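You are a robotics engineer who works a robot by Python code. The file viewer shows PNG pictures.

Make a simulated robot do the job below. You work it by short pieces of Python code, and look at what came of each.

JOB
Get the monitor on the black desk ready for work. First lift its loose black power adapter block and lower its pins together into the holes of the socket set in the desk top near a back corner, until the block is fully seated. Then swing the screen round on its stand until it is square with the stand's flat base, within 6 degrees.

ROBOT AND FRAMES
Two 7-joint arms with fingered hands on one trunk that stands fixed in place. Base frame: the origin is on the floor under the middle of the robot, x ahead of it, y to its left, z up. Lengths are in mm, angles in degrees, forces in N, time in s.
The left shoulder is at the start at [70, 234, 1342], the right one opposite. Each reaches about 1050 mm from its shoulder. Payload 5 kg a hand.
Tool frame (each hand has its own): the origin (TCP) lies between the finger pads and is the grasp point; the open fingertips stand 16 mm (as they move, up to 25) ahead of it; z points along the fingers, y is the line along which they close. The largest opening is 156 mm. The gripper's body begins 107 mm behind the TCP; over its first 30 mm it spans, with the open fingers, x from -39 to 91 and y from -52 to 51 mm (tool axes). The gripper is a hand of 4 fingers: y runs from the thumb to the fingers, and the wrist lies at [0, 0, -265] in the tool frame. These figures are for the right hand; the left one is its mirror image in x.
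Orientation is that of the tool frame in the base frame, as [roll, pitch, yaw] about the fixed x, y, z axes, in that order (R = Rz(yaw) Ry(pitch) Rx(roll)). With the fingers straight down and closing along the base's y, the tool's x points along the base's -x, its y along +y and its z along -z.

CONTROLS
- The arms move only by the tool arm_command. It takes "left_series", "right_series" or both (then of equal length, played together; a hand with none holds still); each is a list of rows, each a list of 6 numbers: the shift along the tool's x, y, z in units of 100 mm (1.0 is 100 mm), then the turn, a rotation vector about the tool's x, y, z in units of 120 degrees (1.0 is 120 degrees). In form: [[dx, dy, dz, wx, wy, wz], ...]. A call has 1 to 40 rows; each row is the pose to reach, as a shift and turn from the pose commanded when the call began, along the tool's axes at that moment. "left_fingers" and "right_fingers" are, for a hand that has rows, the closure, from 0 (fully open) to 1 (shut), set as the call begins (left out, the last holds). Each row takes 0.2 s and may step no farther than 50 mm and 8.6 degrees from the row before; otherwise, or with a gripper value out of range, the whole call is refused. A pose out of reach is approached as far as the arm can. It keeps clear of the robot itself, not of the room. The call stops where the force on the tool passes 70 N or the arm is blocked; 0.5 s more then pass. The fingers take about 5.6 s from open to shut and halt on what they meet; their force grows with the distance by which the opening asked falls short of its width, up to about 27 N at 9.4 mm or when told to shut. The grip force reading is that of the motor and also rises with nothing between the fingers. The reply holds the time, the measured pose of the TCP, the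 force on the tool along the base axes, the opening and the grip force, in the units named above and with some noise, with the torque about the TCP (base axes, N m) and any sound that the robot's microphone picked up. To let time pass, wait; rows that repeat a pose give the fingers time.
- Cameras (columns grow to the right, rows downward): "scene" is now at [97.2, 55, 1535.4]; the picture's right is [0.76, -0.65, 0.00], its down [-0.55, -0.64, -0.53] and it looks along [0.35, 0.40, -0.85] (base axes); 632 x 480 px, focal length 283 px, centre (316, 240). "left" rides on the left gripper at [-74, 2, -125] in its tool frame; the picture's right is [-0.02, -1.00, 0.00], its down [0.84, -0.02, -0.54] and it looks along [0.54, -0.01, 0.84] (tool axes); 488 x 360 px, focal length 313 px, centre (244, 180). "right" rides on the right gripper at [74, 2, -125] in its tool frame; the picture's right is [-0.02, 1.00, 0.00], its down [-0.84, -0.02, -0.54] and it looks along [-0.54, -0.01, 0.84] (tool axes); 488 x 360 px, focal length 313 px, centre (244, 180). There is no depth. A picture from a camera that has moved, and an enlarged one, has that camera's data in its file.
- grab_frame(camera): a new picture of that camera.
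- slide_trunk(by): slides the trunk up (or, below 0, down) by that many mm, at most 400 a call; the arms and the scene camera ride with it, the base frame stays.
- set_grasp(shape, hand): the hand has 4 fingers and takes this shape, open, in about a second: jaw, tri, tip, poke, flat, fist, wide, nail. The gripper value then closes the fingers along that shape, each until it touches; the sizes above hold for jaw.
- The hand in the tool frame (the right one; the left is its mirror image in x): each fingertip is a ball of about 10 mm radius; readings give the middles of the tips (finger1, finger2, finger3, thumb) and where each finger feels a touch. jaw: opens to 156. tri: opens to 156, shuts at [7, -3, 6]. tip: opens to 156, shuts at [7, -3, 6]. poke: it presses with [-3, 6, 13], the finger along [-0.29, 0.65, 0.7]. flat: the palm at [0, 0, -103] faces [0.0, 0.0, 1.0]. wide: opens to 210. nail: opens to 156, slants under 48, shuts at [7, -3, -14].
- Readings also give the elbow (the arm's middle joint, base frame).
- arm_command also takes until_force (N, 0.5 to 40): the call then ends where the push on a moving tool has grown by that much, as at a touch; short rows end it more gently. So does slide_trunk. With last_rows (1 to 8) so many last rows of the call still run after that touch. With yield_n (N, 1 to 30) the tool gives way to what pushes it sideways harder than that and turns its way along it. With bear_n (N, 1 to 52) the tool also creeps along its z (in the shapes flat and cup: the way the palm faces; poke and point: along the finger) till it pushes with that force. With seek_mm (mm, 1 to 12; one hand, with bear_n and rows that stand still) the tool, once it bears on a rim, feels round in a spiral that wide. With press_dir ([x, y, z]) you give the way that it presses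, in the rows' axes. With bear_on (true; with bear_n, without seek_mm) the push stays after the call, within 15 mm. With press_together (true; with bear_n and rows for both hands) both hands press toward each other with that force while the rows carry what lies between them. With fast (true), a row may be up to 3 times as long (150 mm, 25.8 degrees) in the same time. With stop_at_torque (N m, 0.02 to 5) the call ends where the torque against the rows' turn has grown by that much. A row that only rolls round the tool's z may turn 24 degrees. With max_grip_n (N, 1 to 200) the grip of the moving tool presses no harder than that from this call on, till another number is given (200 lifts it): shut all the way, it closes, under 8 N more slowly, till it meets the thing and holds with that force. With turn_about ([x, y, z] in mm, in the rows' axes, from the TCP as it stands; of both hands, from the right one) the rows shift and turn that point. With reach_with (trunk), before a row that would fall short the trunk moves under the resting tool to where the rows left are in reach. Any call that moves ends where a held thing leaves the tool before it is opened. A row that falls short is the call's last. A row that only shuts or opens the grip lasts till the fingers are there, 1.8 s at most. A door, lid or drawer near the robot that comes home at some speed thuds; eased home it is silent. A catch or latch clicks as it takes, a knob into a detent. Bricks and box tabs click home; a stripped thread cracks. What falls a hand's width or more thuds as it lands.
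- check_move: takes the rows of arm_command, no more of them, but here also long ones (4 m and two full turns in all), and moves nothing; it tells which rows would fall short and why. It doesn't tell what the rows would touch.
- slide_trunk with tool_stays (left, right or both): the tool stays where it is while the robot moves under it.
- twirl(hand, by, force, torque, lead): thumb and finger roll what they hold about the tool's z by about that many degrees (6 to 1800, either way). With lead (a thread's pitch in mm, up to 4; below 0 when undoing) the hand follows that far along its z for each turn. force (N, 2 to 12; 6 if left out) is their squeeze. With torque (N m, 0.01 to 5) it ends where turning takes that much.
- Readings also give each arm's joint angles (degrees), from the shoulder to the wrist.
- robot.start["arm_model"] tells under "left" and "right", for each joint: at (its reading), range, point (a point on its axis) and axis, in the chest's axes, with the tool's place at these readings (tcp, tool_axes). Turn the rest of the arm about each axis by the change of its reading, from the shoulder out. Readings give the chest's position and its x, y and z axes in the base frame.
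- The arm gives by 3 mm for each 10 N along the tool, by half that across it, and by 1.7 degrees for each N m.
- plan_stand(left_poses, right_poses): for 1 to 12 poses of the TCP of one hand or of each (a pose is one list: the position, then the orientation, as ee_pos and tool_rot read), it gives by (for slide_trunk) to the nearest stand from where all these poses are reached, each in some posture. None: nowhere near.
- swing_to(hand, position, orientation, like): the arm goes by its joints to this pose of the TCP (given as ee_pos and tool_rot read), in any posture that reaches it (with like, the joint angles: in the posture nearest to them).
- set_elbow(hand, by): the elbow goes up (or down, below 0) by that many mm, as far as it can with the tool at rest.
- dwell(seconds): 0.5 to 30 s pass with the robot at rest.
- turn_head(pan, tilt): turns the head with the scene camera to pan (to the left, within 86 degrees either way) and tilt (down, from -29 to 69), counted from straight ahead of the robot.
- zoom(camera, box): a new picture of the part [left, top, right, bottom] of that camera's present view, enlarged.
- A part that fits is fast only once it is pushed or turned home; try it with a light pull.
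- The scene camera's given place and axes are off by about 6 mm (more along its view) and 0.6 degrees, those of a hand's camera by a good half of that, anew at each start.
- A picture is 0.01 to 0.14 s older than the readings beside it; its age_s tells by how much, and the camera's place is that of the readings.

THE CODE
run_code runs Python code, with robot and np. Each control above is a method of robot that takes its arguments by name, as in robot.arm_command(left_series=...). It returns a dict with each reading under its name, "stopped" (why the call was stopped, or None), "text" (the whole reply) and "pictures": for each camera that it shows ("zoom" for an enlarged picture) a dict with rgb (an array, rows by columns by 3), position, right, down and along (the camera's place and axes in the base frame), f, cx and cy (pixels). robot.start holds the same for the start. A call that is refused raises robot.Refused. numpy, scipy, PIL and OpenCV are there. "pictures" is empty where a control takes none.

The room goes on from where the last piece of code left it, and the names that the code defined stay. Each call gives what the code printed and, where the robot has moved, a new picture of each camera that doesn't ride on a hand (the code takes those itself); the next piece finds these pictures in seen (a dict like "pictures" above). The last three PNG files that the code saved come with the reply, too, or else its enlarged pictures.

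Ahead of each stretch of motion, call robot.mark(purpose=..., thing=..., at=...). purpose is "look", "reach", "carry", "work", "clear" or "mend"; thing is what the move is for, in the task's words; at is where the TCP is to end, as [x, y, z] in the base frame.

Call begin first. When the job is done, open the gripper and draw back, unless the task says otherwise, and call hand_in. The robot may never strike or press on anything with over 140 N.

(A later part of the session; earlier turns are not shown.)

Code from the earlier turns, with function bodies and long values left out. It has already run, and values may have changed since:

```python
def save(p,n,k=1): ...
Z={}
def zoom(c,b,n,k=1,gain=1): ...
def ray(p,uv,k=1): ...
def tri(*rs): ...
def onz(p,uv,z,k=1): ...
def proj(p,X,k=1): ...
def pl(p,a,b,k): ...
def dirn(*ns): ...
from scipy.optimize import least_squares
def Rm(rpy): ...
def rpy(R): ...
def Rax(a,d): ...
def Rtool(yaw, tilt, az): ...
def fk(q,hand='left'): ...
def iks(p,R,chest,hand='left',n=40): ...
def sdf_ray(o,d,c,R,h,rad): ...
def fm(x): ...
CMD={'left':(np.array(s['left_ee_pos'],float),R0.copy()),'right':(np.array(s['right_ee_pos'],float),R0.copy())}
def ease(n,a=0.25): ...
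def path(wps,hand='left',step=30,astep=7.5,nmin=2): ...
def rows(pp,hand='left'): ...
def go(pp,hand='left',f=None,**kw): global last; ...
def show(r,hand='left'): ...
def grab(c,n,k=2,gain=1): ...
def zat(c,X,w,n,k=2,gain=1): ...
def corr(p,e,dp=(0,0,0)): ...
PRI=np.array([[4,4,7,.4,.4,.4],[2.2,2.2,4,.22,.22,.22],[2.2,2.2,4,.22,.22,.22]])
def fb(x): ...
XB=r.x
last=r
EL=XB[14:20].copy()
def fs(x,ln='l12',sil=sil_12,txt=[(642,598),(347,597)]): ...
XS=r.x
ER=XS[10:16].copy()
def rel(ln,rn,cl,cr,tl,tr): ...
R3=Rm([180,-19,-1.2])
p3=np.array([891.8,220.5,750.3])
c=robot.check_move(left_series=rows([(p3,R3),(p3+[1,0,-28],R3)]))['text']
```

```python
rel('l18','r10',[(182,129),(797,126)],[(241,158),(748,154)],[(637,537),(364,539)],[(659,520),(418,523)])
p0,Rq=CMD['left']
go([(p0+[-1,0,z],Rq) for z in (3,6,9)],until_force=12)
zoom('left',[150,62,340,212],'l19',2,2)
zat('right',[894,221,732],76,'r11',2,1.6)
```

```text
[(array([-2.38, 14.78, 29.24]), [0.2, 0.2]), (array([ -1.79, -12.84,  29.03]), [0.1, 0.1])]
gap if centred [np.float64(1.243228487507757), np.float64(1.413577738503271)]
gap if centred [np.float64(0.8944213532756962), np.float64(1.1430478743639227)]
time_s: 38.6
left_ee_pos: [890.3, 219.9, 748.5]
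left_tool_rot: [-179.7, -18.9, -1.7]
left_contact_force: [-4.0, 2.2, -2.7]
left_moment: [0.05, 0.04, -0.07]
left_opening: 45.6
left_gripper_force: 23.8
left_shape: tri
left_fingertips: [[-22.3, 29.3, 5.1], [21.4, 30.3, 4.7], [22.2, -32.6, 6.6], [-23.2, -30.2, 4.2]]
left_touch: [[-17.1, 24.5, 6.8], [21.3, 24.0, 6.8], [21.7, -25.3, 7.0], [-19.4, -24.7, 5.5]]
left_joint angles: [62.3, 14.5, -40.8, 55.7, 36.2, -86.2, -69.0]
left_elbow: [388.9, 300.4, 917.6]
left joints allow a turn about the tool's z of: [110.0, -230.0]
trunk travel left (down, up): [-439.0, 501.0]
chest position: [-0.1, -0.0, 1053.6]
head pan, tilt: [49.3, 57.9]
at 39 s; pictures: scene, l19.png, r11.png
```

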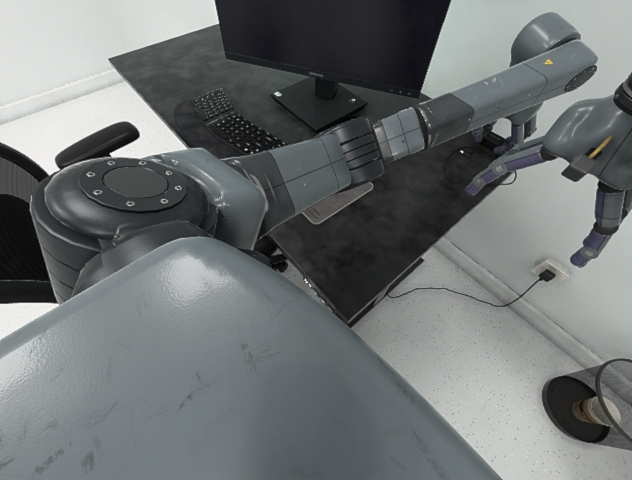

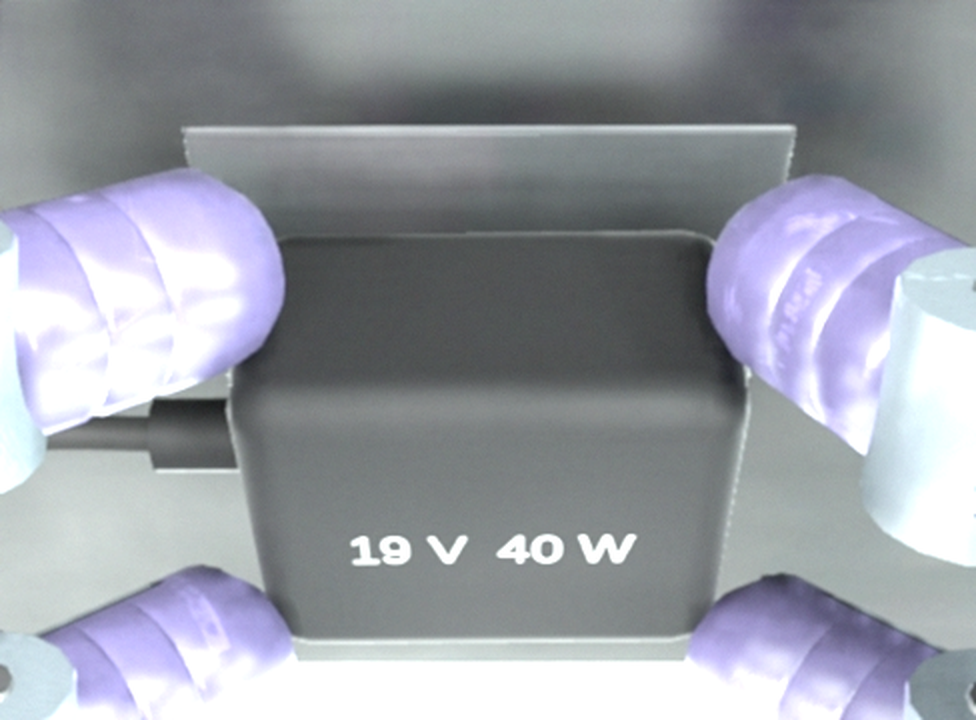

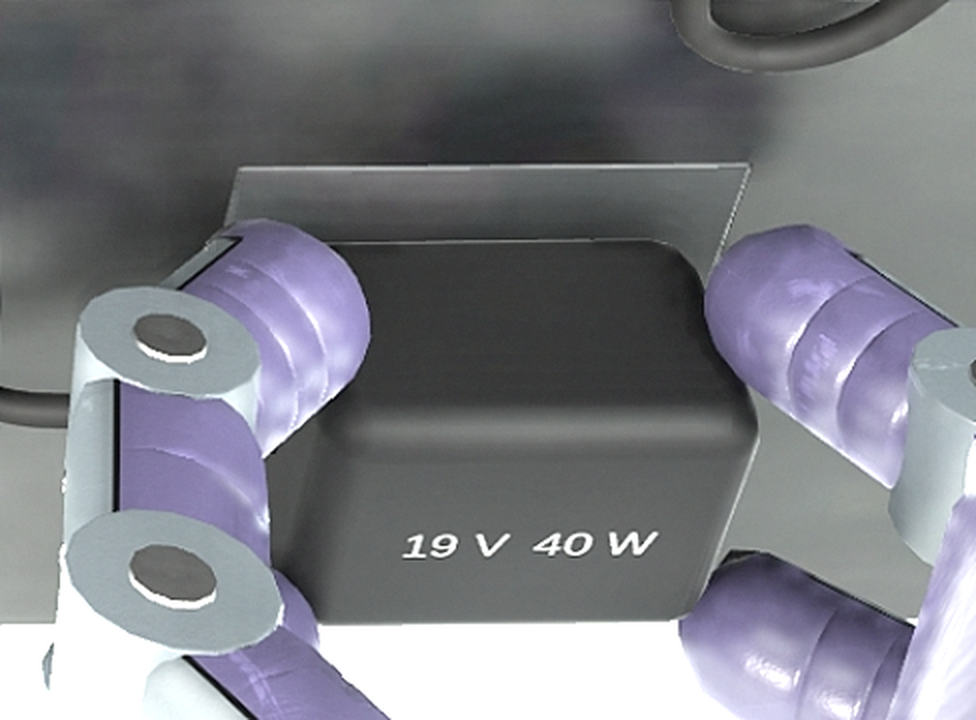

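```python
from scipy import ndimage as ni
def gray(n): return Z[n]['rgb'].astype(float).mean(2)
def edge(n,a,b,w=4,N=25):
    g=ni.gaussian_filter(gray(n),0.8);a=np.array(a)/2.;b=np.array(b)/2.;t=(b-a)/np.linalg.norm(b-a);nn=np.array([-t[1],t[0]]);P=[]
    ss=np.arange(-w,w+.01,.1)
    for u in np.linspace(0,1,N):
        c=a+u*(b-a);v=0
        for k in(-1,0,1):
            q=c+k*t+ss[:,None]*nn-.5;v=v+ni.map_coordinates(g,[q[:,1],q[:,0]],order=3)
        P.append(c+nn*ss[np.argmax(np.abs(np.gradient(v)))])
    return np.array(P)*2
def glyphs(n,box):
    g=gray(n);x0,y0,x1,y1=[int(v/2) for v in box];c=g[y0:y1,x0:x1];bg=np.median(c);hi=np.percentile(c,99)
    m=np.clip((c-bg)/(hi-bg),0,1);m[m<.25]=0;yy,xx=np.mgrid[y0:y1,x0:x1]+.5
    col=m.sum(0);nz=np.where(col>0.5)[0];mid=nz[0]+(nz[-1]-nz[0])*.465
    out=[]
    for sel in(xx-x0<mid,xx-x0>=mid):
        w=m*sel;out.append(np.array([(w*xx).sum(),(w*yy).sum()])/w.sum()*2)
    return out
G={n:glyphs(n,b) for n,b in dict(l13=(315,580,660,640),l14=(315,580,660,640),r6=(420,664,735,716),l15=(315,588,665,648),r7=(400,590,715,645),l16=(330,552,655,610),r8=(395,525,680,580),l17=(335,516,655,575),r9=(395,525,680,580),l18=(335,522,655,582),r10=(385,505,675,560),l19=(335,520,655,580),r11=(385,517,675,572)).items()}
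CN={'l14':[(166,69),(805,69)],'r6':[(220,179),(771,174)],'l15':[(155,133),(819,131)],'r7':[(228,179),(778,174)],'l16':[(174,138),(806,140)],'r8':[(246,168),(750,163)],'l17':[(186,114),(796,114)],'r9':[(239,164),(750,160)],'l18':[(182,129),(797,126)],'r10':[(241,158),(748,154)],'l19':[(183,128),(797,125)],'r11':[(239,168),(751,163)]}
def corners(n):
    a,b=[np.array(v,float) for v in CN[n]];p=corr(Z[n],EL if n[0]=='l' else ER);S=XS[6:9]
    e=edge(n,a+(b-a)*.05,a+(b-a)*.95,3,60);k=np.polyfit(e[:,0],e[:,1],1);out=[]
    for c,y in((a,-30),(b,30)):
        d=proj(p,S+[-20,y,0],2)-proj(p,S+[-30,y,0],2);d/=d[1]
        e=edge(n,c+6*d,c+30*d,3,12);x0=np.mean(e[:,0]-(e[:,1]-c[1])*d[0]);v=np.polyval(k,x0);out.append(np.array([x0+(v-c[1])*d[0],v]))
    return out
for ln,rn in[('l14','r6'),('l15','r7'),('l16','r8'),('l17','r9'),('l18','r10'),('l19','r11')]:
    print(ln,corners(ln),corners(rn));rel(ln,rn,corners(ln),corners(rn),G[ln],G[rn])
print(G['l13'],G['l14'])
```

```text
l14 [array([161.89,  67.74]), array([807.94,  67.43])] [array([219.  , 177.48]), array([772.12, 173.52])]
[(array([-1.01, -8.42, 41.86]), [0.3, 0.3]), (array([-0.63,  7.96, 41.54]), [0.2, 0.2])]
gap if centred [np.float64(14.95594381206947), np.float64(14.878793841483478)]
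gap if centred [np.float64(14.212644713901476), np.float64(14.145656750489046)]
l15 [array([151.99, 132.11]), array([819.29, 131.08])] [array([226.05, 177.34]), array([780.05, 172.85])]
[(array([-2.09, -8.59, 34.19]), [0.1, 0.1]), (array([-2.41,  7.65, 34.29]), [0.1, 0.1])]
gap if centred [np.float64(6.286725808569166), np.float64(6.198277548766235)]
gap if centred [np.float64(6.1146182609536694), np.float64(5.995151177395449)]
l16 [array([173.53, 137.13]), array([806.39, 138.83])] [array([246.02, 167.24]), array([753.66, 162.99])]
[(array([-0.56, -8.6 , 31.04]), [0.1, 0.1]), (array([-0.33,  7.77, 30.78]), [0.1, 0.1])]
gap if centred [np.float64(4.227444608109771), np.float64(4.111372762274776)]
gap if centred [np.float64(3.902281858722766), np.float64(3.795441646562743)]
l17 [array([184.83, 113.81]), array([797.63, 113.1 ])] [array([238.57, 163.92]), array([750.39, 159.46])]
[(array([-0.87, -8.55, 31.16]), [0.0, 0.0]), (array([-0.73,  7.8 , 30.95]), [0.0, 0.0])]
gap if centred [np.float64(4.16436054490773), np.float64(4.038293295853599)]
gap if centred [np.float64(3.961740051945661), np.float64(3.8612487258276573)]
l18 [array([179.7 , 128.32]), array([798.34, 126.11])] [array([238.8 , 157.99]), array([748.13, 153.32])]
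[(array([-0.68, -8.64, 29.86]), [0.2, 0.2]), (array([-0.65,  7.86, 29.69]), [0.2, 0.2])]
gap if centred [np.float64(3.2644896330698643), np.float64(3.1211102256376293)]
gap if centred [np.float64(2.5478014885527713), np.float64(2.388542073855909)]
l19 [array([180.75, 126.52]), array([798.17, 124.65])] [array([238.42, 166.85]), array([750.72, 163.09])]
[(array([-0.42, -8.64, 29.61]), [0.1, 0.1]), (array([-0.62,  7.77, 29.61]), [0.2, 0.2])]
gap if centred [np.float64(3.156220514375171), np.float64(3.0294541195798033)]
gap if centred [np.float64(2.5214490233370483), np.float64(2.3653784443486288)]
[array([392.42, 611.71]), array([566.91, 611.36])] [array([393.6 , 612.65]), array([568.14, 612.5 ])]
at 39 s; pictures: none, as the robot has not moved
```

```python
p0,Rq=CMD['left']
go([(p0+[-min(z,10)*0.1,0,-z],Rq) for z in (5,10,15,20,24,28,32,35)],until_force=40)
zoom('left',[150,62,340,212],'l20',2,2)
zat('right',[894,221,732],76,'r12',2,1.6)
```

```text
time_s: 40.4
left_ee_pos: [888.6, 220.2, 745.8]
left_tool_rot: [-179.7, -20.5, -1.4]
left_contact_force: [1.0, 4.3, 37.5]
left_moment: [0.24, 0.05, -0.18]
left_opening: 45.9
left_gripper_force: 24.1
left_shape: tri
left_fingertips: [[-22.2, 26.8, 3.8], [21.4, 30.3, 4.7], [21.7, -32.3, 4.9], [-23.2, -28.8, 4.1]]
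left_touch: [[-17.2, 25.0, 5.5], [21.5, 23.6, 4.7], [22.2, -26.0, 6.5], [-17.7, -24.6, 6.3]]
left_joint angles: [61.2, 14.7, -40.8, 56.3, 35.4, -84.5, -68.6]
left_elbow: [384.2, 303.6, 908.3]
left joints allow a turn about the tool's z of: [110.0, -220.0]
trunk travel left (down, up): [-439.0, 501.0]
chest position: [-3.2, 0.0, 1052.8]
head pan, tilt: [49.3, 57.9]
at 40 s; pictures: scene, l20.png, r12.png
```

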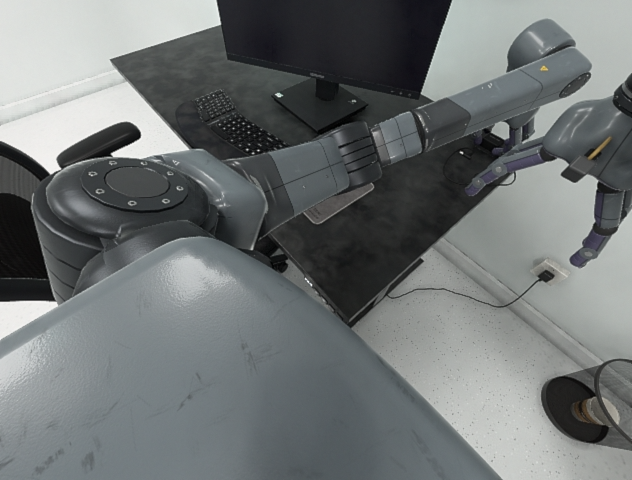

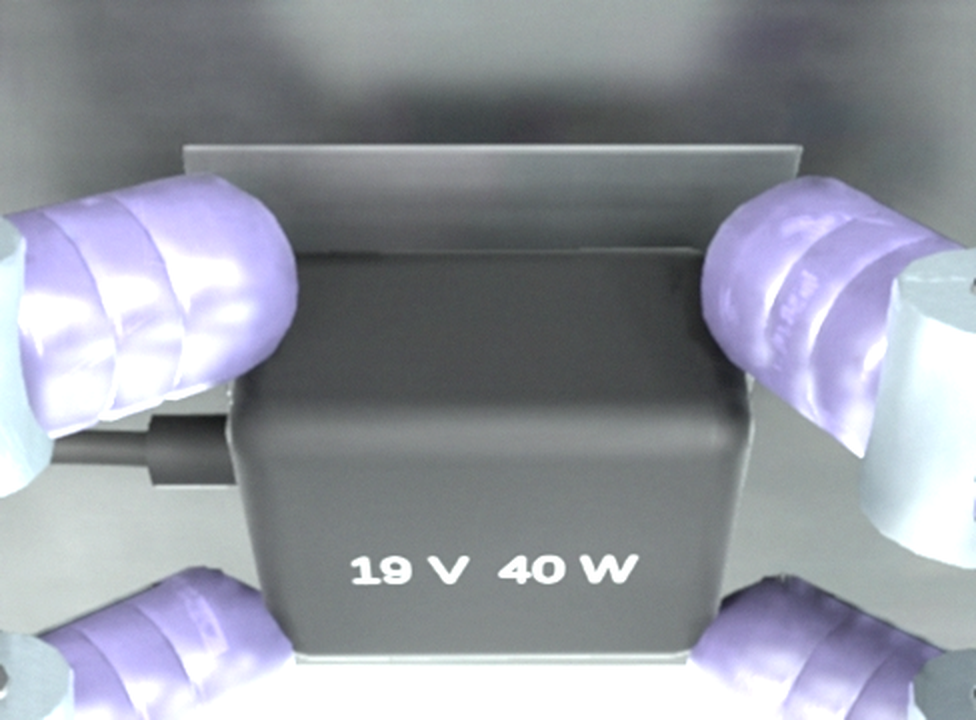

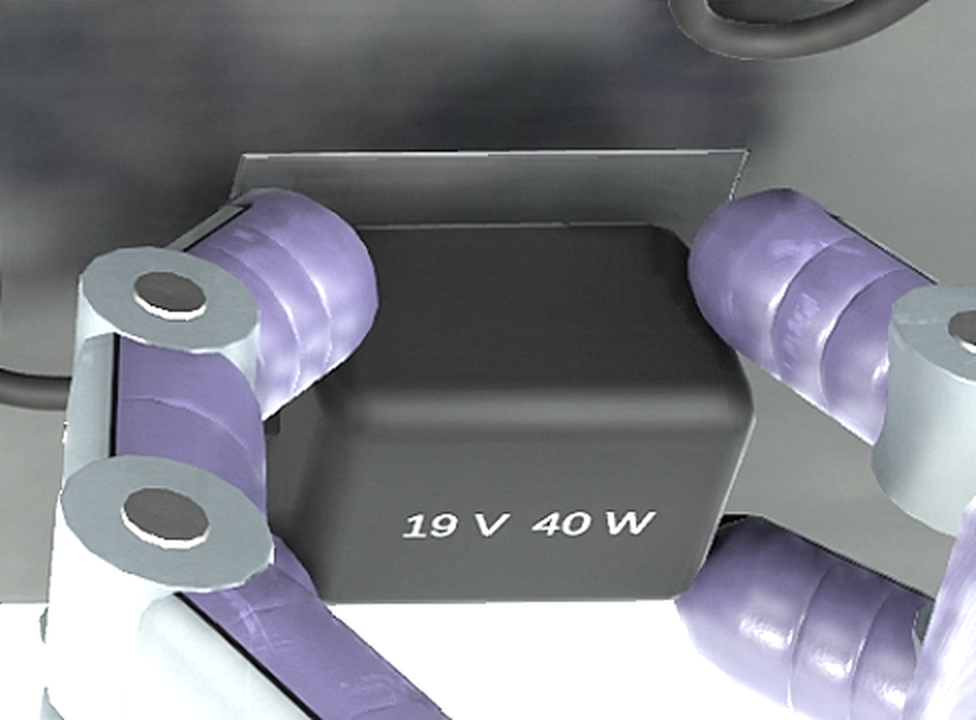

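```python
G['l20']=glyphs('l20',(335,540,655,600));G['r12']=glyphs('r12',(385,497,675,552));CN['l20']=[(183,145),(803,145)];CN['r12']=[(243,154),(748,150)]
rel('l20','r12',corners('l20'),corners('r12'),G['l20'],G['r12'])
p0,Rq=CMD['left']
go(path([(p0+[0,0,24],Rq)],step=12))
zoom('scene',[210,0,440,175],'m4',2,1.8)
zoom('scene',[262,55,382,146],'m5',2,2)
```

```text
[(array([-0.62, -8.62, 29.47]), [0.1, 0.1]), (array([-0.97,  7.62, 29.58]), [0.2, 0.2])]
gap if centred [np.float64(2.761537619583713), np.float64(2.6396870288177965)]
gap if centred [np.float64(2.2568486208397402), np.float64(2.1070692748376345)]
time_s: 41.5
left_ee_pos: [889.0, 219.4, 747.5]
left_tool_rot: [-180.0, -19.3, -1.0]
left_contact_force: [-2.4, -1.2, 4.8]
left_moment: [0.13, 0.02, 0.06]
left_opening: 42.4
left_gripper_force: 24.1
left_shape: tri
left_fingertips: [[-22.1, 25.2, 4.2], [21.4, 30.3, 4.7], [21.8, -33.6, 5.8], [-24.5, -22.8, 3.7]]
left_touch: [[-16.2, 24.2, 8.3], [22.1, 23.8, 5.5], [22.3, -26.8, 5.0], [-18.2, -23.2, 8.9]]
left_joint angles: [61.7, 14.6, -40.5, 56.3, 35.9, -85.9, -68.4]
left_elbow: [383.5, 300.8, 909.6]
left joints allow a turn about the tool's z of: [110.0, -230.0]
trunk travel left (down, up): [-439.0, 501.0]
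chest position: [-0.9, 0.5, 1052.4]
head pan, tilt: [49.3, 57.9]
at 41 s; pictures: scene, m4.png, m5.png
```

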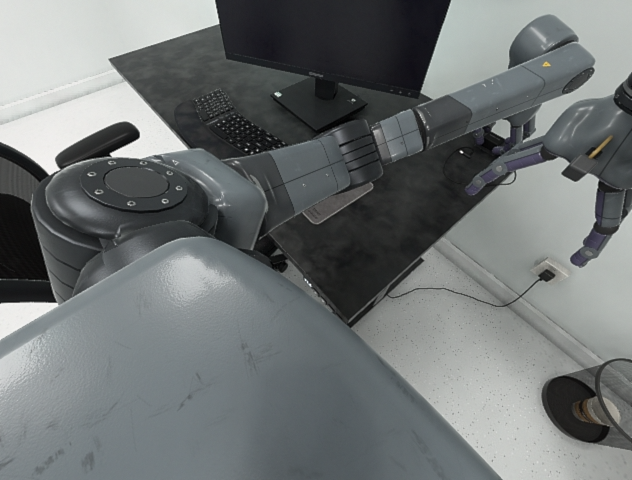

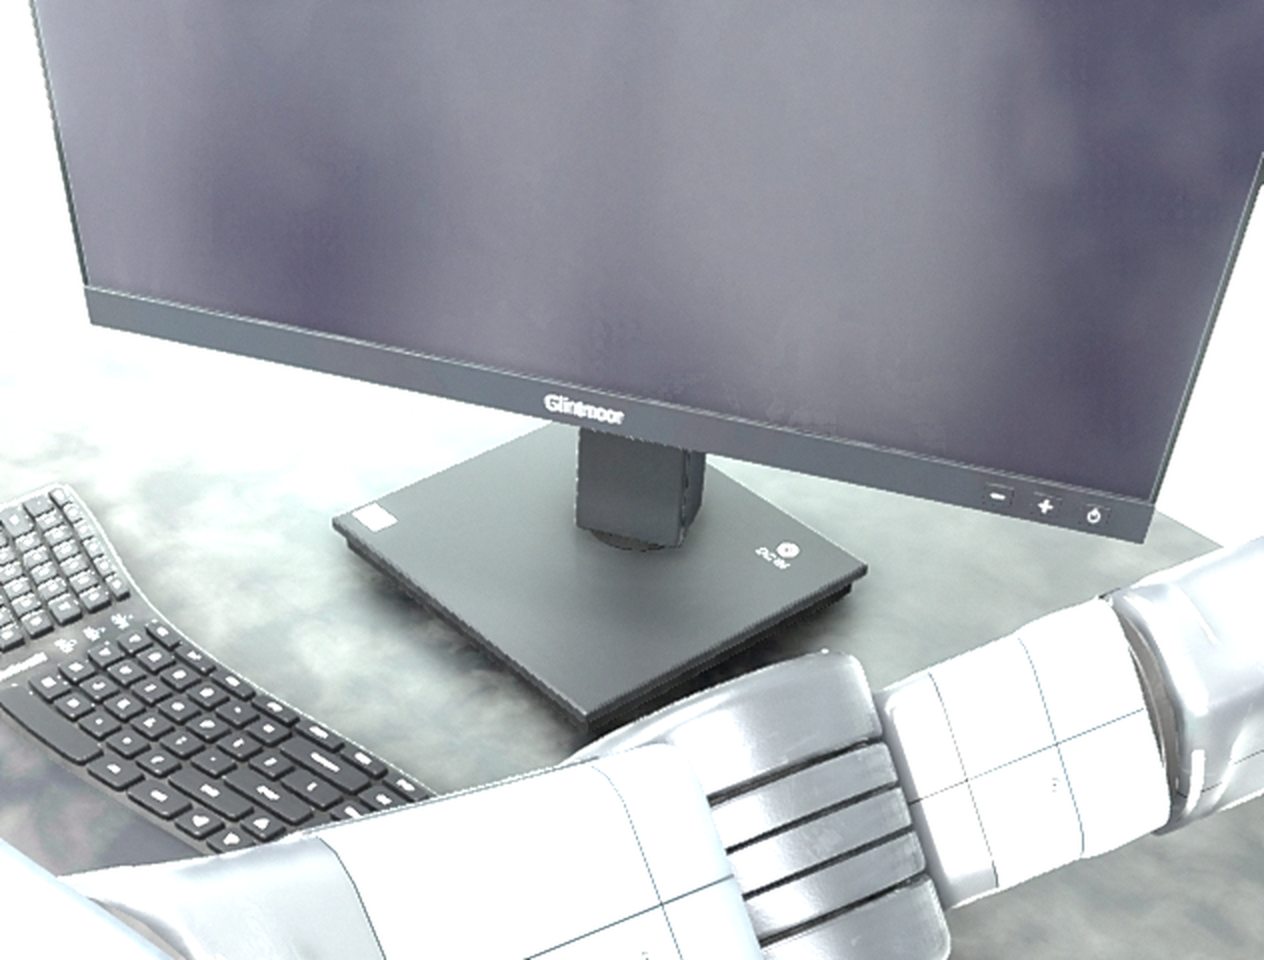

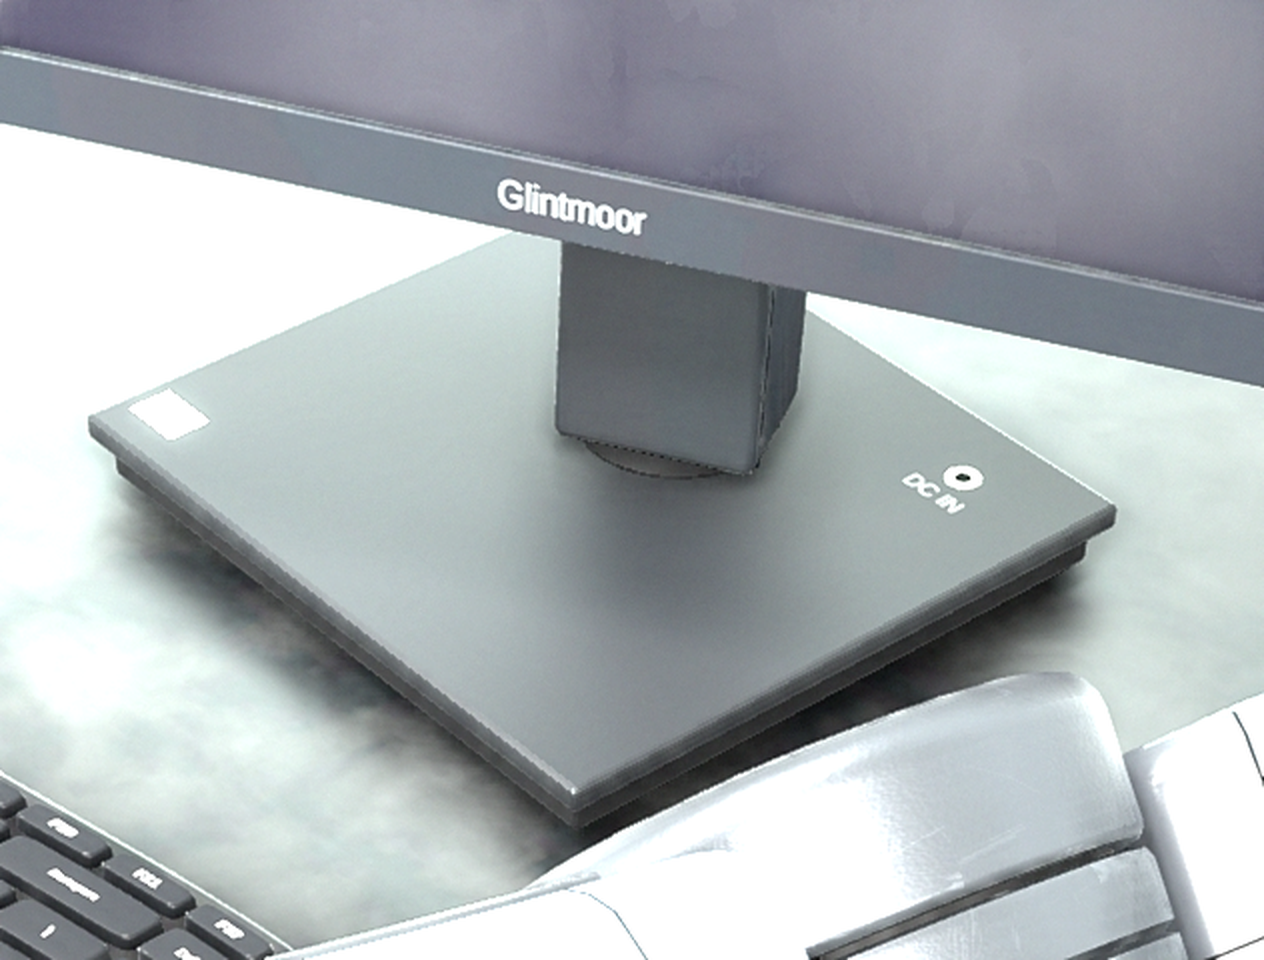

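```python
Rb0=Rax([0,0,1],XB[3]);KN=[('s1',1.5,(317,372),XB[:3]+Rb0@np.r_[XB[26:28],14.1]),('s1',1.5,(546,403),XB[:3]+Rb0@np.r_[XB[28:30],14.1]),('b',1,(299.3,239.3),np.array([893.7,220.4,719.6]))]
def fm(x):
    c=x[:3];R=Rax([0,0,1],x[3])@Rax([0,1,0],x[4]);w,h=x[5:7];E=x[7:13];b=x[13:16];Rb=Rax([0,0,1],x[16]);bx,by=x[17:19];e=[]
    P=[c+R@np.array(v) for v in [(0,w/2,0),(0,-w/2,0),(1,w/2,h),(1,-w/2,h)]]
    B=[b+Rb@np.array(v) for v in [(-bx,by,0),(-bx,-by,0),(bx,-by,0)]]
    ob=[('m1',2,q,X) for q,X in zip([(172,655),(968,864),(71,81),(1155,291)],P)]+[('m4',2,q,X) for q,X in zip([(90,323),(1143,543)],P)]
    ob+=[('m2',2,q,X) for q,X in zip([(120,320),(578,742),(1081,420)],B)]+[('m5',2,q,X) for q,X in zip([(89,418),(573,796),(1116,507)],B)]
    for n,k,q,X in ob+KN:
        o,d=ray(corr(Z[n],E),q,k);e+=list(np.cross(X-o,d)/1.)
    return np.r_[e,E/PRI[0]]
r=least_squares(fm,np.r_[600,640,830,28,6,550,330,np.zeros(6),645,690,740,0,100,115]);XM=r.x;print(XM,r.cost);print(np.sqrt(np.diag(np.linalg.inv(r.jac.T@r.jac))))
ES=XM[7:13].copy();pm=corr(Z['m5'],ES)
for q in [(556,433),(756,474),(797,400)]: print(onz(pm,q,XM[15]+4,2))
pts=np.array([onz(pm,q,XM[15],2) for q in [(584,444),(600,459),(630,473),(670,479),(715,473)]]);print(pts)
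rr=least_squares(lambda x:np.linalg.norm(pts[:,:2]-x[:2],axis=1)-x[2],[680,680,30]);print(rr.x)
R=Rax([0,0,1],XM[3])@Rax([0,1,0],XM[4])
for v in [(0,1,0),(0,-1,0),(0,1,1),(0,-1,1)]: print(XM[:3]+R@(np.array(v)*[0,XM[5]/2,XM[6]]))
```

```text
[599.59 627.1  840.33  29.29   5.12 540.35 329.05   4.07   0.3   -1.73  -0.01   0.47  -0.31 651.29 674.15 739.22  -0.7  102.19 112.  ] 2.6438596469070803
[3.01 2.73 3.71 0.28 0.39 2.86 1.39 1.68 2.83 3.11 0.17 0.11 0.12 3.34 2.85 3.89 0.26 0.72 0.82]
[647.82 688.06 743.22]
[679.02 635.36 743.22]
[713.87 655.29 743.22]
[[654.87 683.57 739.22]
 [653.51 674.82 739.22]
 [655.63 663.91 739.22]
 [662.63 654.2  739.22]
 [674.75 648.03 739.22]]
[680.81 674.71  27.37]
[467.41 862.73 840.33]
[731.77 391.47 840.33]
[ 493.01  877.09 1168.06]
[ 757.37  405.83 1168.06]
at 41 s; pictures: none, as the robot has not moved
```

```python
AXM=np.array([681,673.5,0]);RM=Rax([0,0,1],XM[3])@Rax([0,1,0],XM[4]);CM=XM[:3].copy();WM=XM[5]
def hook(turn,L,beta,side,inside,nback,h,half=40):
    # back pair of tips' middle at 'inside' mm from right edge, nback behind the front face, h above bottom
    T=Rax([0,0,1],turn);n,l,u=(T@RM).T;c=AXM+T@(CM-AXM)
    L,b=np.radians([L,beta]);z0=np.sin(L)*l-np.cos(L)*u
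    z=np.cos(b)*z0+np.sin(b)*n;yb=np.cos(b)*n-np.sin(b)*z0;y=side*yb;x=np.cross(y,z)
    tip=c+l*(-WM/2+inside)+n*nback+u*h
    return tip-half*yb-6*z,np.array([x,y,z]).T
for dz in (230,290):
  for L,side in ((62,-1),(55,-1),(50,1),(60,1)):
    W=[hook(0,L,15,side,-50,45,125),hook(0,L,15,side,22,24,125),hook(-15,L,15,side,22,24,125),hook(-32,L,15,side,22,24,125),hook(-30,L,15,side,-40,45,125)]
    t=robot.check_move(left_series=rows([(p-[0,0,dz],R) for p,R in W]))['text']
    print(dz,L,side,[np.round(p-265*R[:,2]) for p,R in W]);print('   ',t.split('left fingertips')[0])
```

```text
230 62 -1 [array([ 828.,  134., 1088.]), array([ 775.,  186., 1090.]), array([ 646.,  179., 1090.]), array([ 502.,  211., 1090.]), array([ 539.,  142., 1088.])]
    left hand would fall short: row 1, 2, 5 (row 1: the arm is stretched; short by 117.0 mm and 66.0 degrees; the last pose is in reach with the trunk moved by 50.0 mm; with reach_with the robot looks for a place from which the rows are in reach)

230 55 -1 [array([ 823.,  149., 1114.]), array([ 769.,  201., 1116.]), array([ 644.,  195., 1116.]), array([ 506.,  227., 1116.]), array([ 541.,  158., 1114.])]
    left hand would fall short: row 1, 5 (row 1: the arm is stretched; short by 96.0 mm and 51.0 degrees; the last pose is in reach with the trunk moved by 50.0 mm; with reach_with the robot looks for a place from which the rows are in reach)

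230 50 1 [array([ 817.,  161., 1131.]), array([ 764.,  214., 1133.]), array([ 642.,  208., 1133.]), array([ 508.,  240., 1133.]), array([ 543.,  172., 1131.])]
    left hand would fall short: row 5 (row 5: the arm would meet the other arm; short by 13.0 mm and 0.0 degrees; the last pose is in reach with the trunk moved by 50.0 mm; with reach_with the robot looks for a place from which the rows are in reach)

230 60 1 [array([ 827.,  138., 1096.]), array([ 773.,  190., 1098.]), array([ 645.,  183., 1098.]), array([ 503.,  215., 1098.]), array([ 540.,  147., 1096.])]
    left hand would fall short: row 5 (row 5: the arm would meet the other arm; short by 34.0 mm and 1.0 degrees; the last pose is in reach with the trunk moved by 50.0 mm; with reach_with the robot looks for a place from which the rows are in reach)

290 62 -1 [array([ 828.,  134., 1088.]), array([ 775.,  186., 1090.]), array([ 646.,  179., 1090.]), array([ 502.,  211., 1090.]), array([ 539.,  142., 1088.])]
    left hand would fall short: row 1, 2 (row 1: the arm is stretched; short by 131.0 mm and 68.0 degrees; another posture of the arm reaches the last pose; with reach_with the robot looks for a place from which the rows are in reach)

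290 55 -1 [array([ 823.,  149., 1114.]), array([ 769.,  201., 1116.]), array([ 644.,  195., 1116.]), array([ 506.,  227., 1116.]), array([ 541.,  158., 1114.])]
    left hand would fall short: row 1 (row 1: the arm is stretched; short by 109.0 mm and 54.0 degrees; another posture of the arm reaches the last pose; with reach_with the robot looks for a place from which the rows are in reach)

290 50 1 [array([ 817.,  161., 1131.]), array([ 764.,  214., 1133.]), array([ 642.,  208., 1133.]), array([ 508.,  240., 1133.]), array([ 543.,  172., 1131.])]
    every row is in reach

290 60 1 [array([ 827.,  138., 1096.]), array([ 773.,  190., 1098.]), array([ 645.,  183., 1098.]), array([ 503.,  215., 1098.]), array([ 540.,  147., 1096.])]
    left hand would fall short: row 1 (row 1: the arm would meet the other arm; short by 22.0 mm and 13.0 degrees; another posture of the arm reaches the last pose; with reach_with the robot looks for a place from which the rows are in reach)
at 41 s; pictures: scene
```

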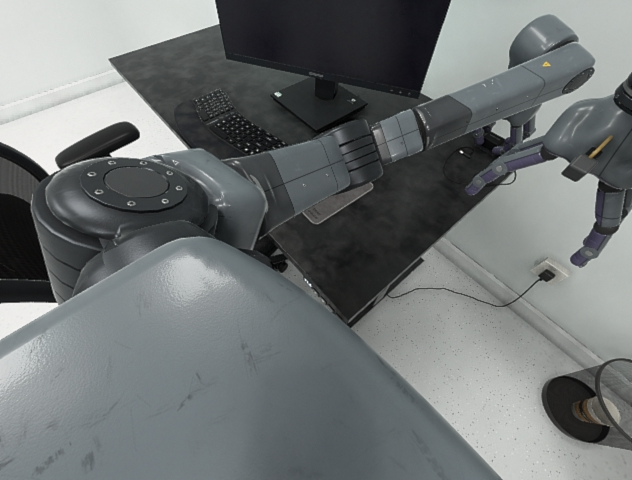

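```python
keep=CMD['left']
for dz,L,h in ((290,45,140),(260,45,140),(290,42,140),(290,45,110)):
  for dy in (0,-20,-40):
    W=[hook(0,L,15,1,-45,45,h)]
    pp=path([(p-[0,0,dz],R) for p,R in W],astep=8.2)
    W=[hook(0,L,15,1,24,45,h)]+[hook(t,L,15,1,24,24,h) for t in(0,-6,-12,-18,-24,-28,-32)]+[hook(-30,L,15,1,24,45,h),hook(-30,L,15,1,-40,45,h)]
    pp+=[(p-[0,-dy,dz],R) for p,R in W]
    t=robot.check_move(left_series=rows(pp))['text']
    print(dz,L,h,dy,len(pp),t.split('left fingertips')[0][:170].strip())
```

```text
290 45 140 0 29 every row is in reach
290 45 140 -20 29 left hand would fall short: row 29 (row 29: the arm would meet the other arm; short by 16.0 mm and 0.0 degrees; the last pose is in reach with the trunk moved by 50.0 mm;
290 45 140 -40 29 left hand would fall short: row 29 (row 29: the arm would meet the other arm; short by 37.0 mm and 0.0 degrees; the last pose is in reach with the trunk moved by 50.0 mm;
260 45 140 0 29 every row is in reach
260 45 140 -20 29 left hand would fall short: row 29 (row 29: the arm would meet the other arm; short by 21.0 mm and 0.0 degrees; the last pose is in reach with the trunk moved by 50.0 mm;
260 45 140 -40 29 left hand would fall short: row 25, 26, 27, 28, 29 (row 25: the arm would meet the other arm; short by 10.0 mm and 2.0 degrees; the last pose is in reach with the trunk m
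290 42 140 0 29 every row is in reach
290 42 140 -20 29 left hand would fall short: row 29 (row 29: the arm would meet the other arm; short by 17.0 mm and 0.0 degrees; the last pose is in reach with the trunk moved by 50.0 mm;
290 42 140 -40 29 left hand would fall short: row 29 (row 29: the arm would meet the other arm; short by 23.0 mm and 0.0 degrees; the last pose is in reach with the trunk moved by 50.0 mm;
290 45 110 0 29 every row is in reach
290 45 110 -20 29 every row is in reach
290 45 110 -40 29 left hand would fall short: row 29 (row 29: the arm would meet the other arm; short by 7.0 mm and 0.0 degrees; the last pose is in reach with the trunk moved by 50.0 mm;
at 41 s; pictures: scene
```

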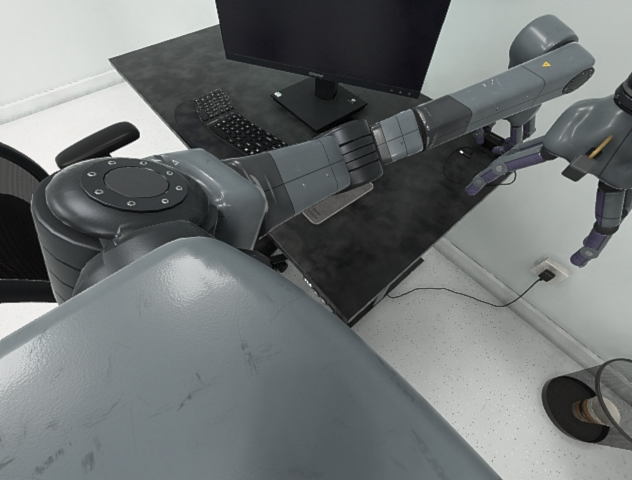

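```python
robot.mark(purpose='clear',thing='power adapter block',at=[889,220,1040])
p0,Rq=CMD['left']
go([(p0+[0,0,3],Rq)],f=0.58)
if last['left_opening']<60: go([(p0+[0,0,3],Rq)],f=0.58)
zoom('left',[150,62,340,212],'l21',2,2)
zat('right',[894,221,732],76,'r13',2,1.6)
if last['left_opening']>58:
    last=robot.slide_trunk(by=290);show(last)
    CMD['left']=(CMD['left'][0]+[0,0,290],Rq);print(CMD['left'][0])
    zat('right',[860,215,730],110,'r14',2,1.6)
```

```text
time_s: 42.3
left_ee_pos: [889.1, 219.6, 745.2]
left_tool_rot: [179.9, -18.9, -1.0]
left_contact_force: [-2.8, -1.5, 0.9]
left_moment: [-0.04, 0.08, 0.11]
left_opening: 50.1
left_gripper_force: 0.1
left_shape: tri
left_fingertips: [[-21.9, 30.8, 5.3], [22.1, 34.3, 6.1], [22.4, -37.6, 6.6], [-24.0, -25.8, 2.8]]
left_touch: [-, -, -, [-17.0, -25.7, 4.7]]
left_joint angles: [61.9, 14.5, -40.5, 56.0, 36.1, -86.0, -68.5]
left_elbow: [386.6, 298.1, 913.6]
left joints allow a turn about the tool's z of: [110.0, -230.0]
trunk travel left (down, up): [-439.0, 501.0]
chest position: [-0.4, 0.5, 1052.6]
head pan, tilt: [49.3, 57.9]
time_s: 42.9
left_ee_pos: [889.7, 221.1, 745.8]
left_tool_rot: [179.9, -19.0, -1.0]
left_contact_force: [-0.6, -0.1, 1.0]
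left_mean force: [-0.2, 0.03, 0.19]
left_moment: [0.03, 0.02, 0.02]
left_opening: 66.0
left_gripper_force: 0.1
left_shape: tri
left_fingertips: [[-21.6, 42.3, 6.3], [22.5, 41.7, 5.9], [21.0, -42.6, 6.0], [-22.1, -43.7, 7.2]]
left_touch: [[-28.2, 43.0, 17.7], -, -, -]
left_joint angles: [61.9, 14.5, -40.5, 55.9, 36.1, -85.9, -68.6]
left_elbow: [386.4, 300.2, 911.1]
left joints allow a turn about the tool's z of: [110.0, -230.0]
trunk travel left (down, up): [-439.0, 501.0]
chest position: [0.2, 0.8, 1053.4]
head pan, tilt: [49.3, 57.9]
time_s: 47.1
left_ee_pos: [889.9, 220.8, 1035.4]
left_tool_rot: [179.9, -19.0, -1.0]
left_contact_force: [-0.7, 0.1, -0.3]
left_moment: [-0.01, -0.01, 0.03]
left_opening: 65.7
left_gripper_force: 0.0
left_shape: tri
left_fingertips: [[-22.3, 41.9, 6.0], [22.5, 41.7, 5.9], [21.0, -42.6, 6.0], [-21.6, -43.5, 6.2]]
left_joint angles: [62.0, 14.6, -40.7, 55.7, 36.3, -85.8, -68.6]
left_elbow: [386.3, 299.8, 1201.2]
trunk travel left (down, up): [-729.0, 211.0]
chest position: [1.6, -0.6, 1342.1]
head pan, tilt: [49.3, 57.9]
[ 888.4  219.9 1039. ]
at 47 s; pictures: scene, l21.png, r13.png, r14.png
```

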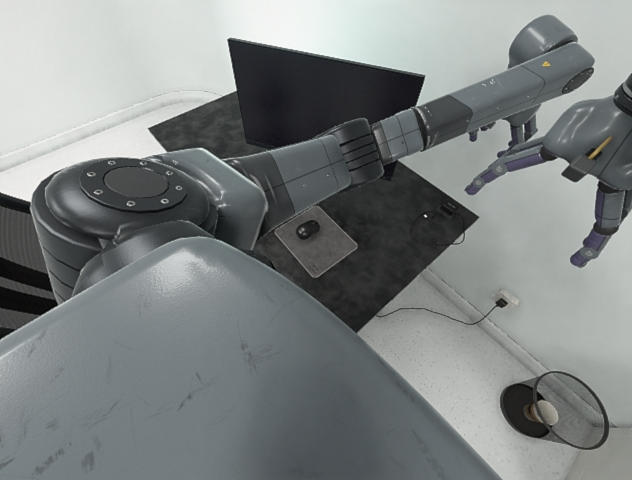

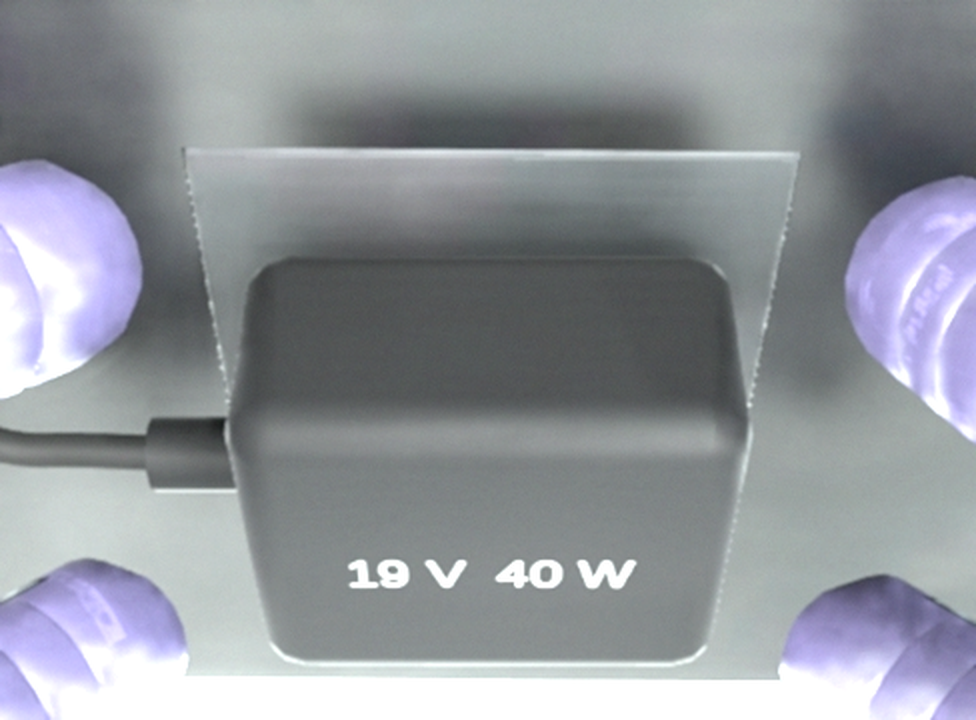

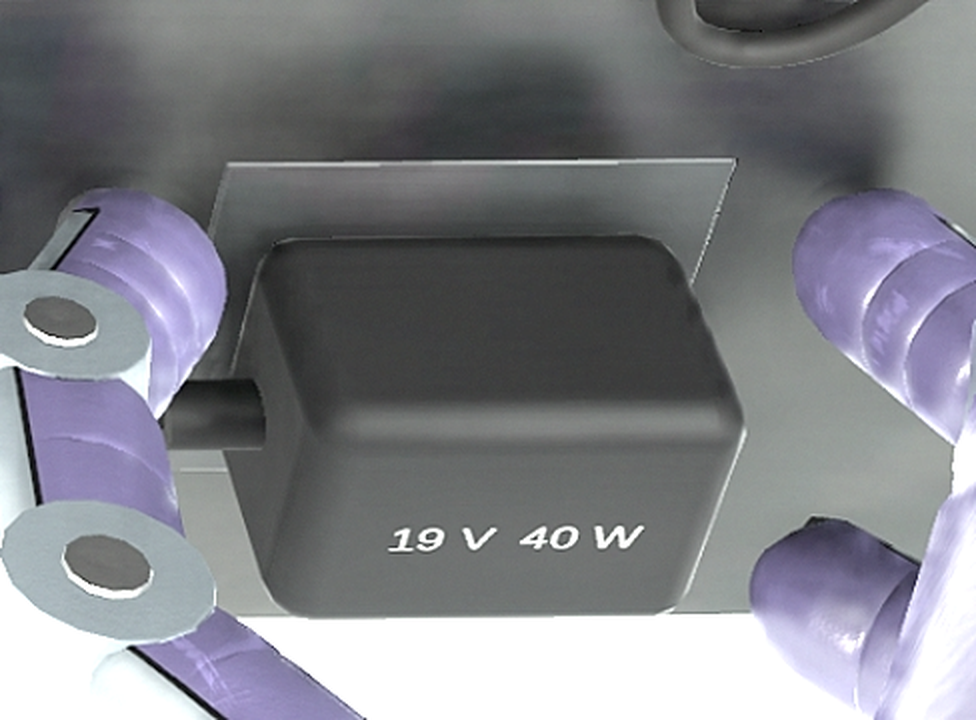

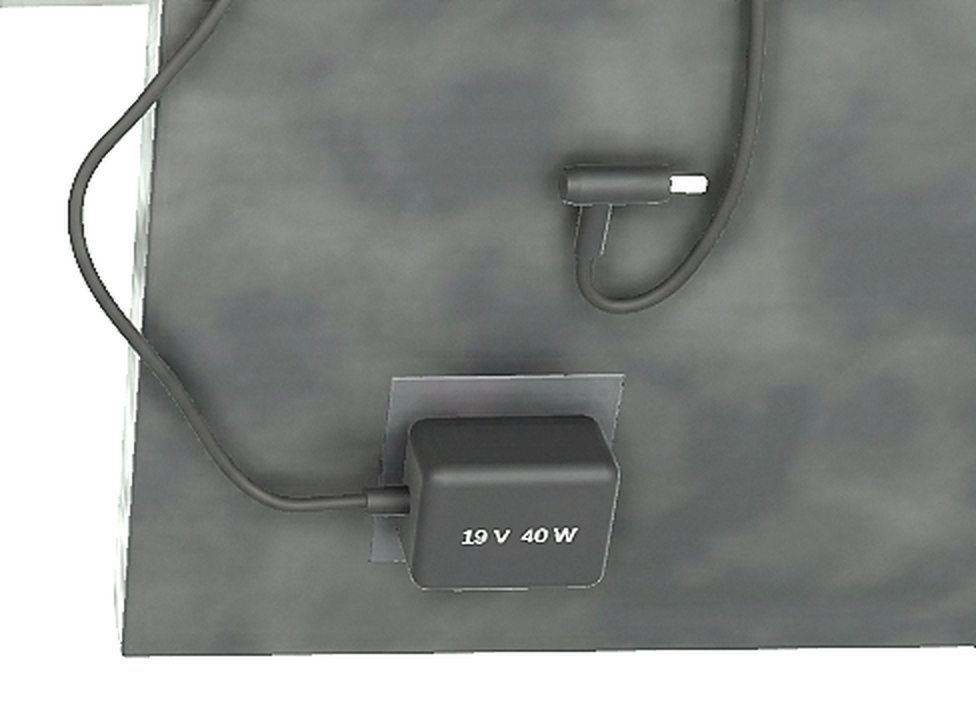

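```python
G['l21']=glyphs('l21',(332,545,655,605));G['r13']=glyphs('r13',(372,511,660,566));CN['l21']=[(183,148),(799,153)];CN['r13']=[(227,162),(738,158)]
rel('l21','r13',corners('l21'),corners('r13'),G['l21'],G['r13'])
CMD['left']=(np.array([889.5,220.5,1035.6]),Rm(last['left_tool_rot']))
HH=115;LL=45
def scr(X,turn=0):
    T=Rax([0,0,1],turn);return (np.array(X)-(AXM+T@(CM-AXM)))@(T@RM)+[0,WM/2,0]
def dscr(X,turn=0):
    q=np.abs(scr(X,turn)-[10,WM/2,165])-[10,WM/2,165];return np.linalg.norm(np.maximum(q,0),axis=-1)
HP=np.array([[22,43,6],[-22,43,6],[22,-43,6],[-22,-43,6],[39,52,-107],[39,-52,-107],[-91,52,-107],[-91,-52,-107],[0,0,-265]])
ph,Rh=hook(0,LL,15,1,-55,48,HH,43)
pp=path([(ph,Rh)],astep=7.8)
print(ph,len(pp),np.min([dscr(p+HP@R.T) for p,R in pp],0))
p_,R_=hook(0,LL,15,1,24,24,HH,43);print(scr(p_+HP@R_.T))
c=robot.check_move(left_series=rows(pp))['text'];print(c)
if c.startswith('every'):
    robot.mark(purpose='reach',thing='screen',at=[float(v) for v in p_])
    go(pp)
    grab('left','l22',2,1.3);zoom('scene',[330,50,500,178],'m6',1.5,1.5)
```

```text
[(array([-0.02, -8.64, 29.23]), [0.1, 0.1]), (array([-0.27,  7.82, 29.22]), [0.1, 0.1])]
gap if centred [np.float64(2.9639905200185908), np.float64(2.7836821162682313)]
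gap if centred [np.float64(2.460016378495105), np.float64(2.2782823789764493)]
[769.76 354.04 950.68] 20 [ 48.37  75.91  42.04  65.08 106.51 112.24 198.31 129.98 222.35]
[[  24.     39.56  130.56]
 [  24.      8.44   99.44]
 [ -59.07   55.3   114.82]
 [ -59.07   24.18   83.7 ]
 [   3.45  -27.25  221.4 ]
 [ -97.01   -8.22  202.37]
 [   3.45 -119.17  129.48]
 [ -97.01 -100.14  110.45]
 [ -87.67 -153.23  292.23]]
every row is in reach
left fingertips at the last pose, as now bent (base frame): [[815.0, 357.0, 935.0], [802.0, 386.0, 966.0], [722.0, 359.0, 958.0], [735.0, 330.0, 927.0]]
time_s: 51.4
left_ee_pos: [767.8, 353.5, 950.0]
left_tool_rot: [172.5, -45.0, 113.8]
left_contact_force: [-0.7, 0.0, -0.4]
left_moment: [-0.07, 0.02, -0.02]
left_opening: 65.7
left_gripper_force: 0.2
left_shape: tri
left_fingertips: [[-22.3, 41.9, 6.0], [22.5, 41.7, 5.9], [21.0, -42.6, 6.0], [-21.6, -43.5, 6.2]]
left_joint angles: [60.9, 0.8, -42.7, 24.8, -2.2, -102.9, 35.8]
left_elbow: [388.2, 215.5, 1191.1]
left joints allow a turn about the tool's z of: [220.0, -140.0]
trunk travel left (down, up): [-729.0, 211.0]
chest position: [0.7, 1.0, 1341.6]
head pan, tilt: [49.3, 57.9]
at 51 s; pictures: scene, l22.png, m6.png
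```

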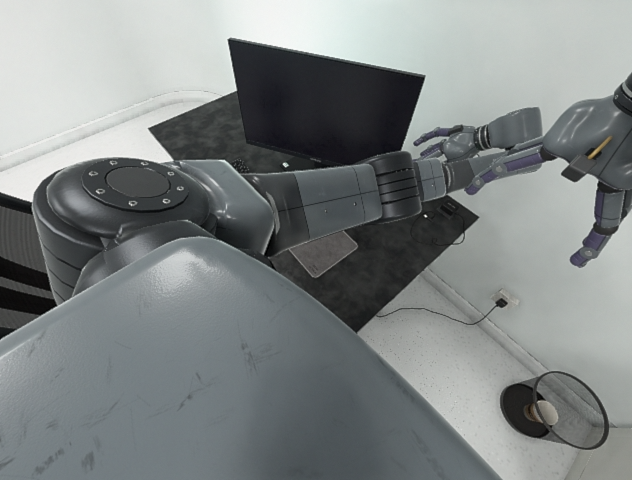

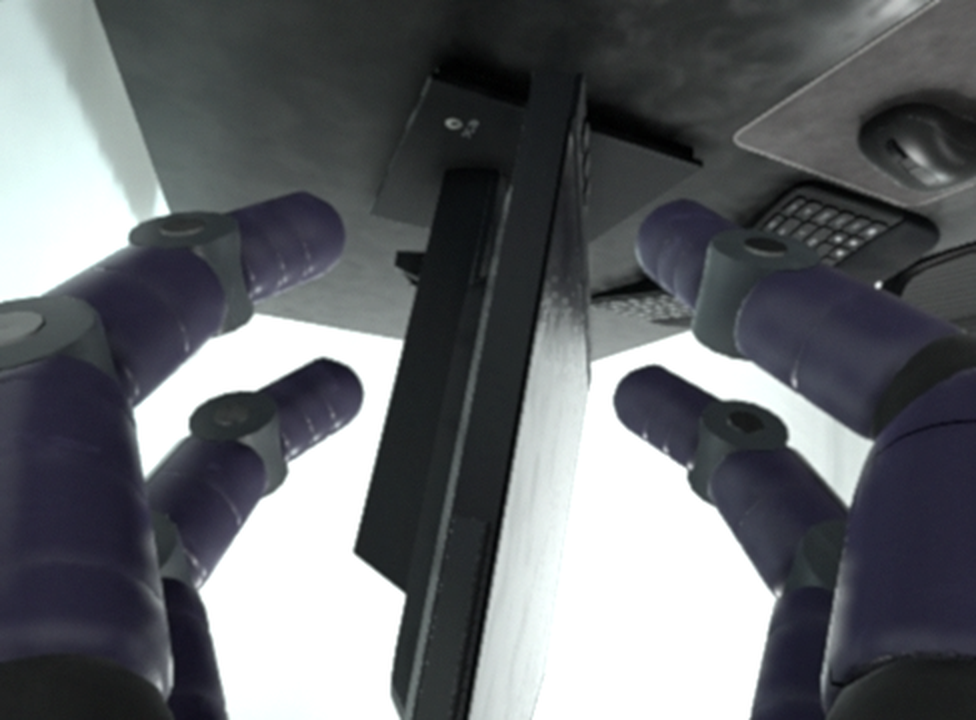

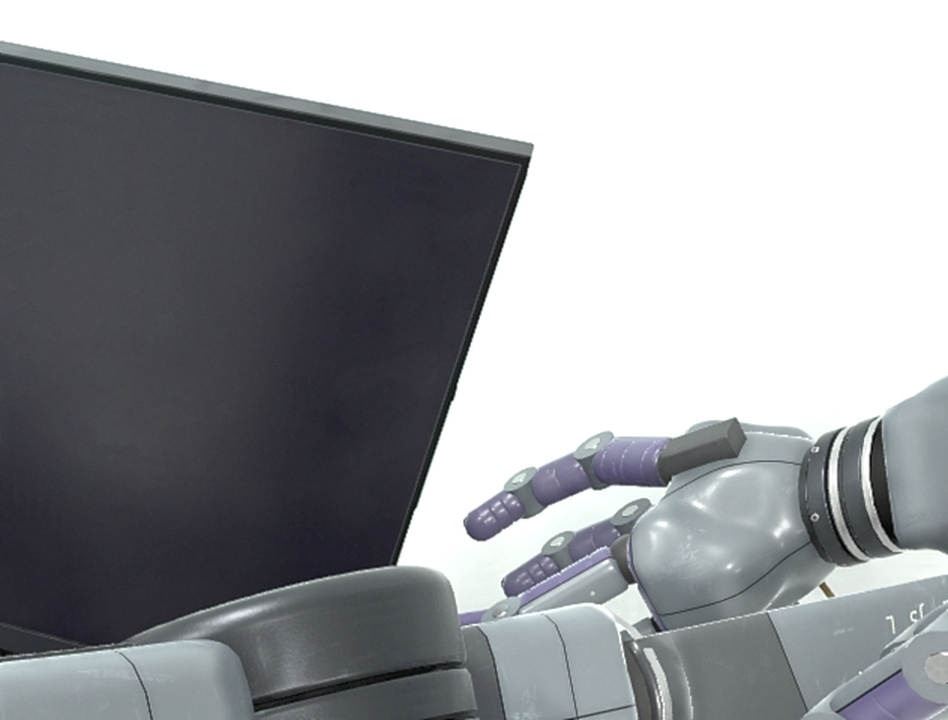

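```python
pL=corr(Z['l22'],EL)
def onedge(p,q,k=2,turn=0):
    o,d=ray(p,q,k);a=scr(o,turn);b=scr(o+d,turn)-a;return a-b*a[1]/b[1]
for q in [(581,74),(533,69),(468,719),(412,719),(490,520),(454,516),(520,420),(472,420)]: print(q,onedge(pL,q))
print(tri(ray(pL,(581,74),2),ray(corr(Z['m1'],ES),(968,864),2),ray(corr(Z['m4'],ES),(1143,543),2)))
print(tri(ray(pL,(703,163),2),ray(corr(Z['m5'],ES),(573,796),2)),tri(ray(pL,(431,78),2),ray(corr(Z['m5'],ES),(1116,507),2)),onz(pL,(372,212),739,2))
zoom('left',[150,200,366,360],'l23',2,2.5);zoom('left',[160,20,376,180],'l24',2,2.5)
```

```text
(581, 74) [ 1.02  0.   -0.05]
(533, 69) [18.15  0.   -0.84]
(468, 719) [ -1.43   0.   208.7 ]
(412, 719) [ 14.54   0.   212.74]
(490, 520) [  3.07   0.   153.64]
(454, 516) [ 14.23   0.   154.71]
(520, 420) [ -0.3    0.   122.24]
(472, 420) [ 14.65   0.   124.89]
(array([732.53, 391.79, 839.87]), [0.4, 0.5, 0.3])
(array([549.61, 565.86, 735.53]), [0.7, 0.7]) (array([755.45, 563.24, 737.42]), [0.2, 0.2]) [756.51 781.94 739.  ]
at 51 s; pictures: l23.png, l24.png
```

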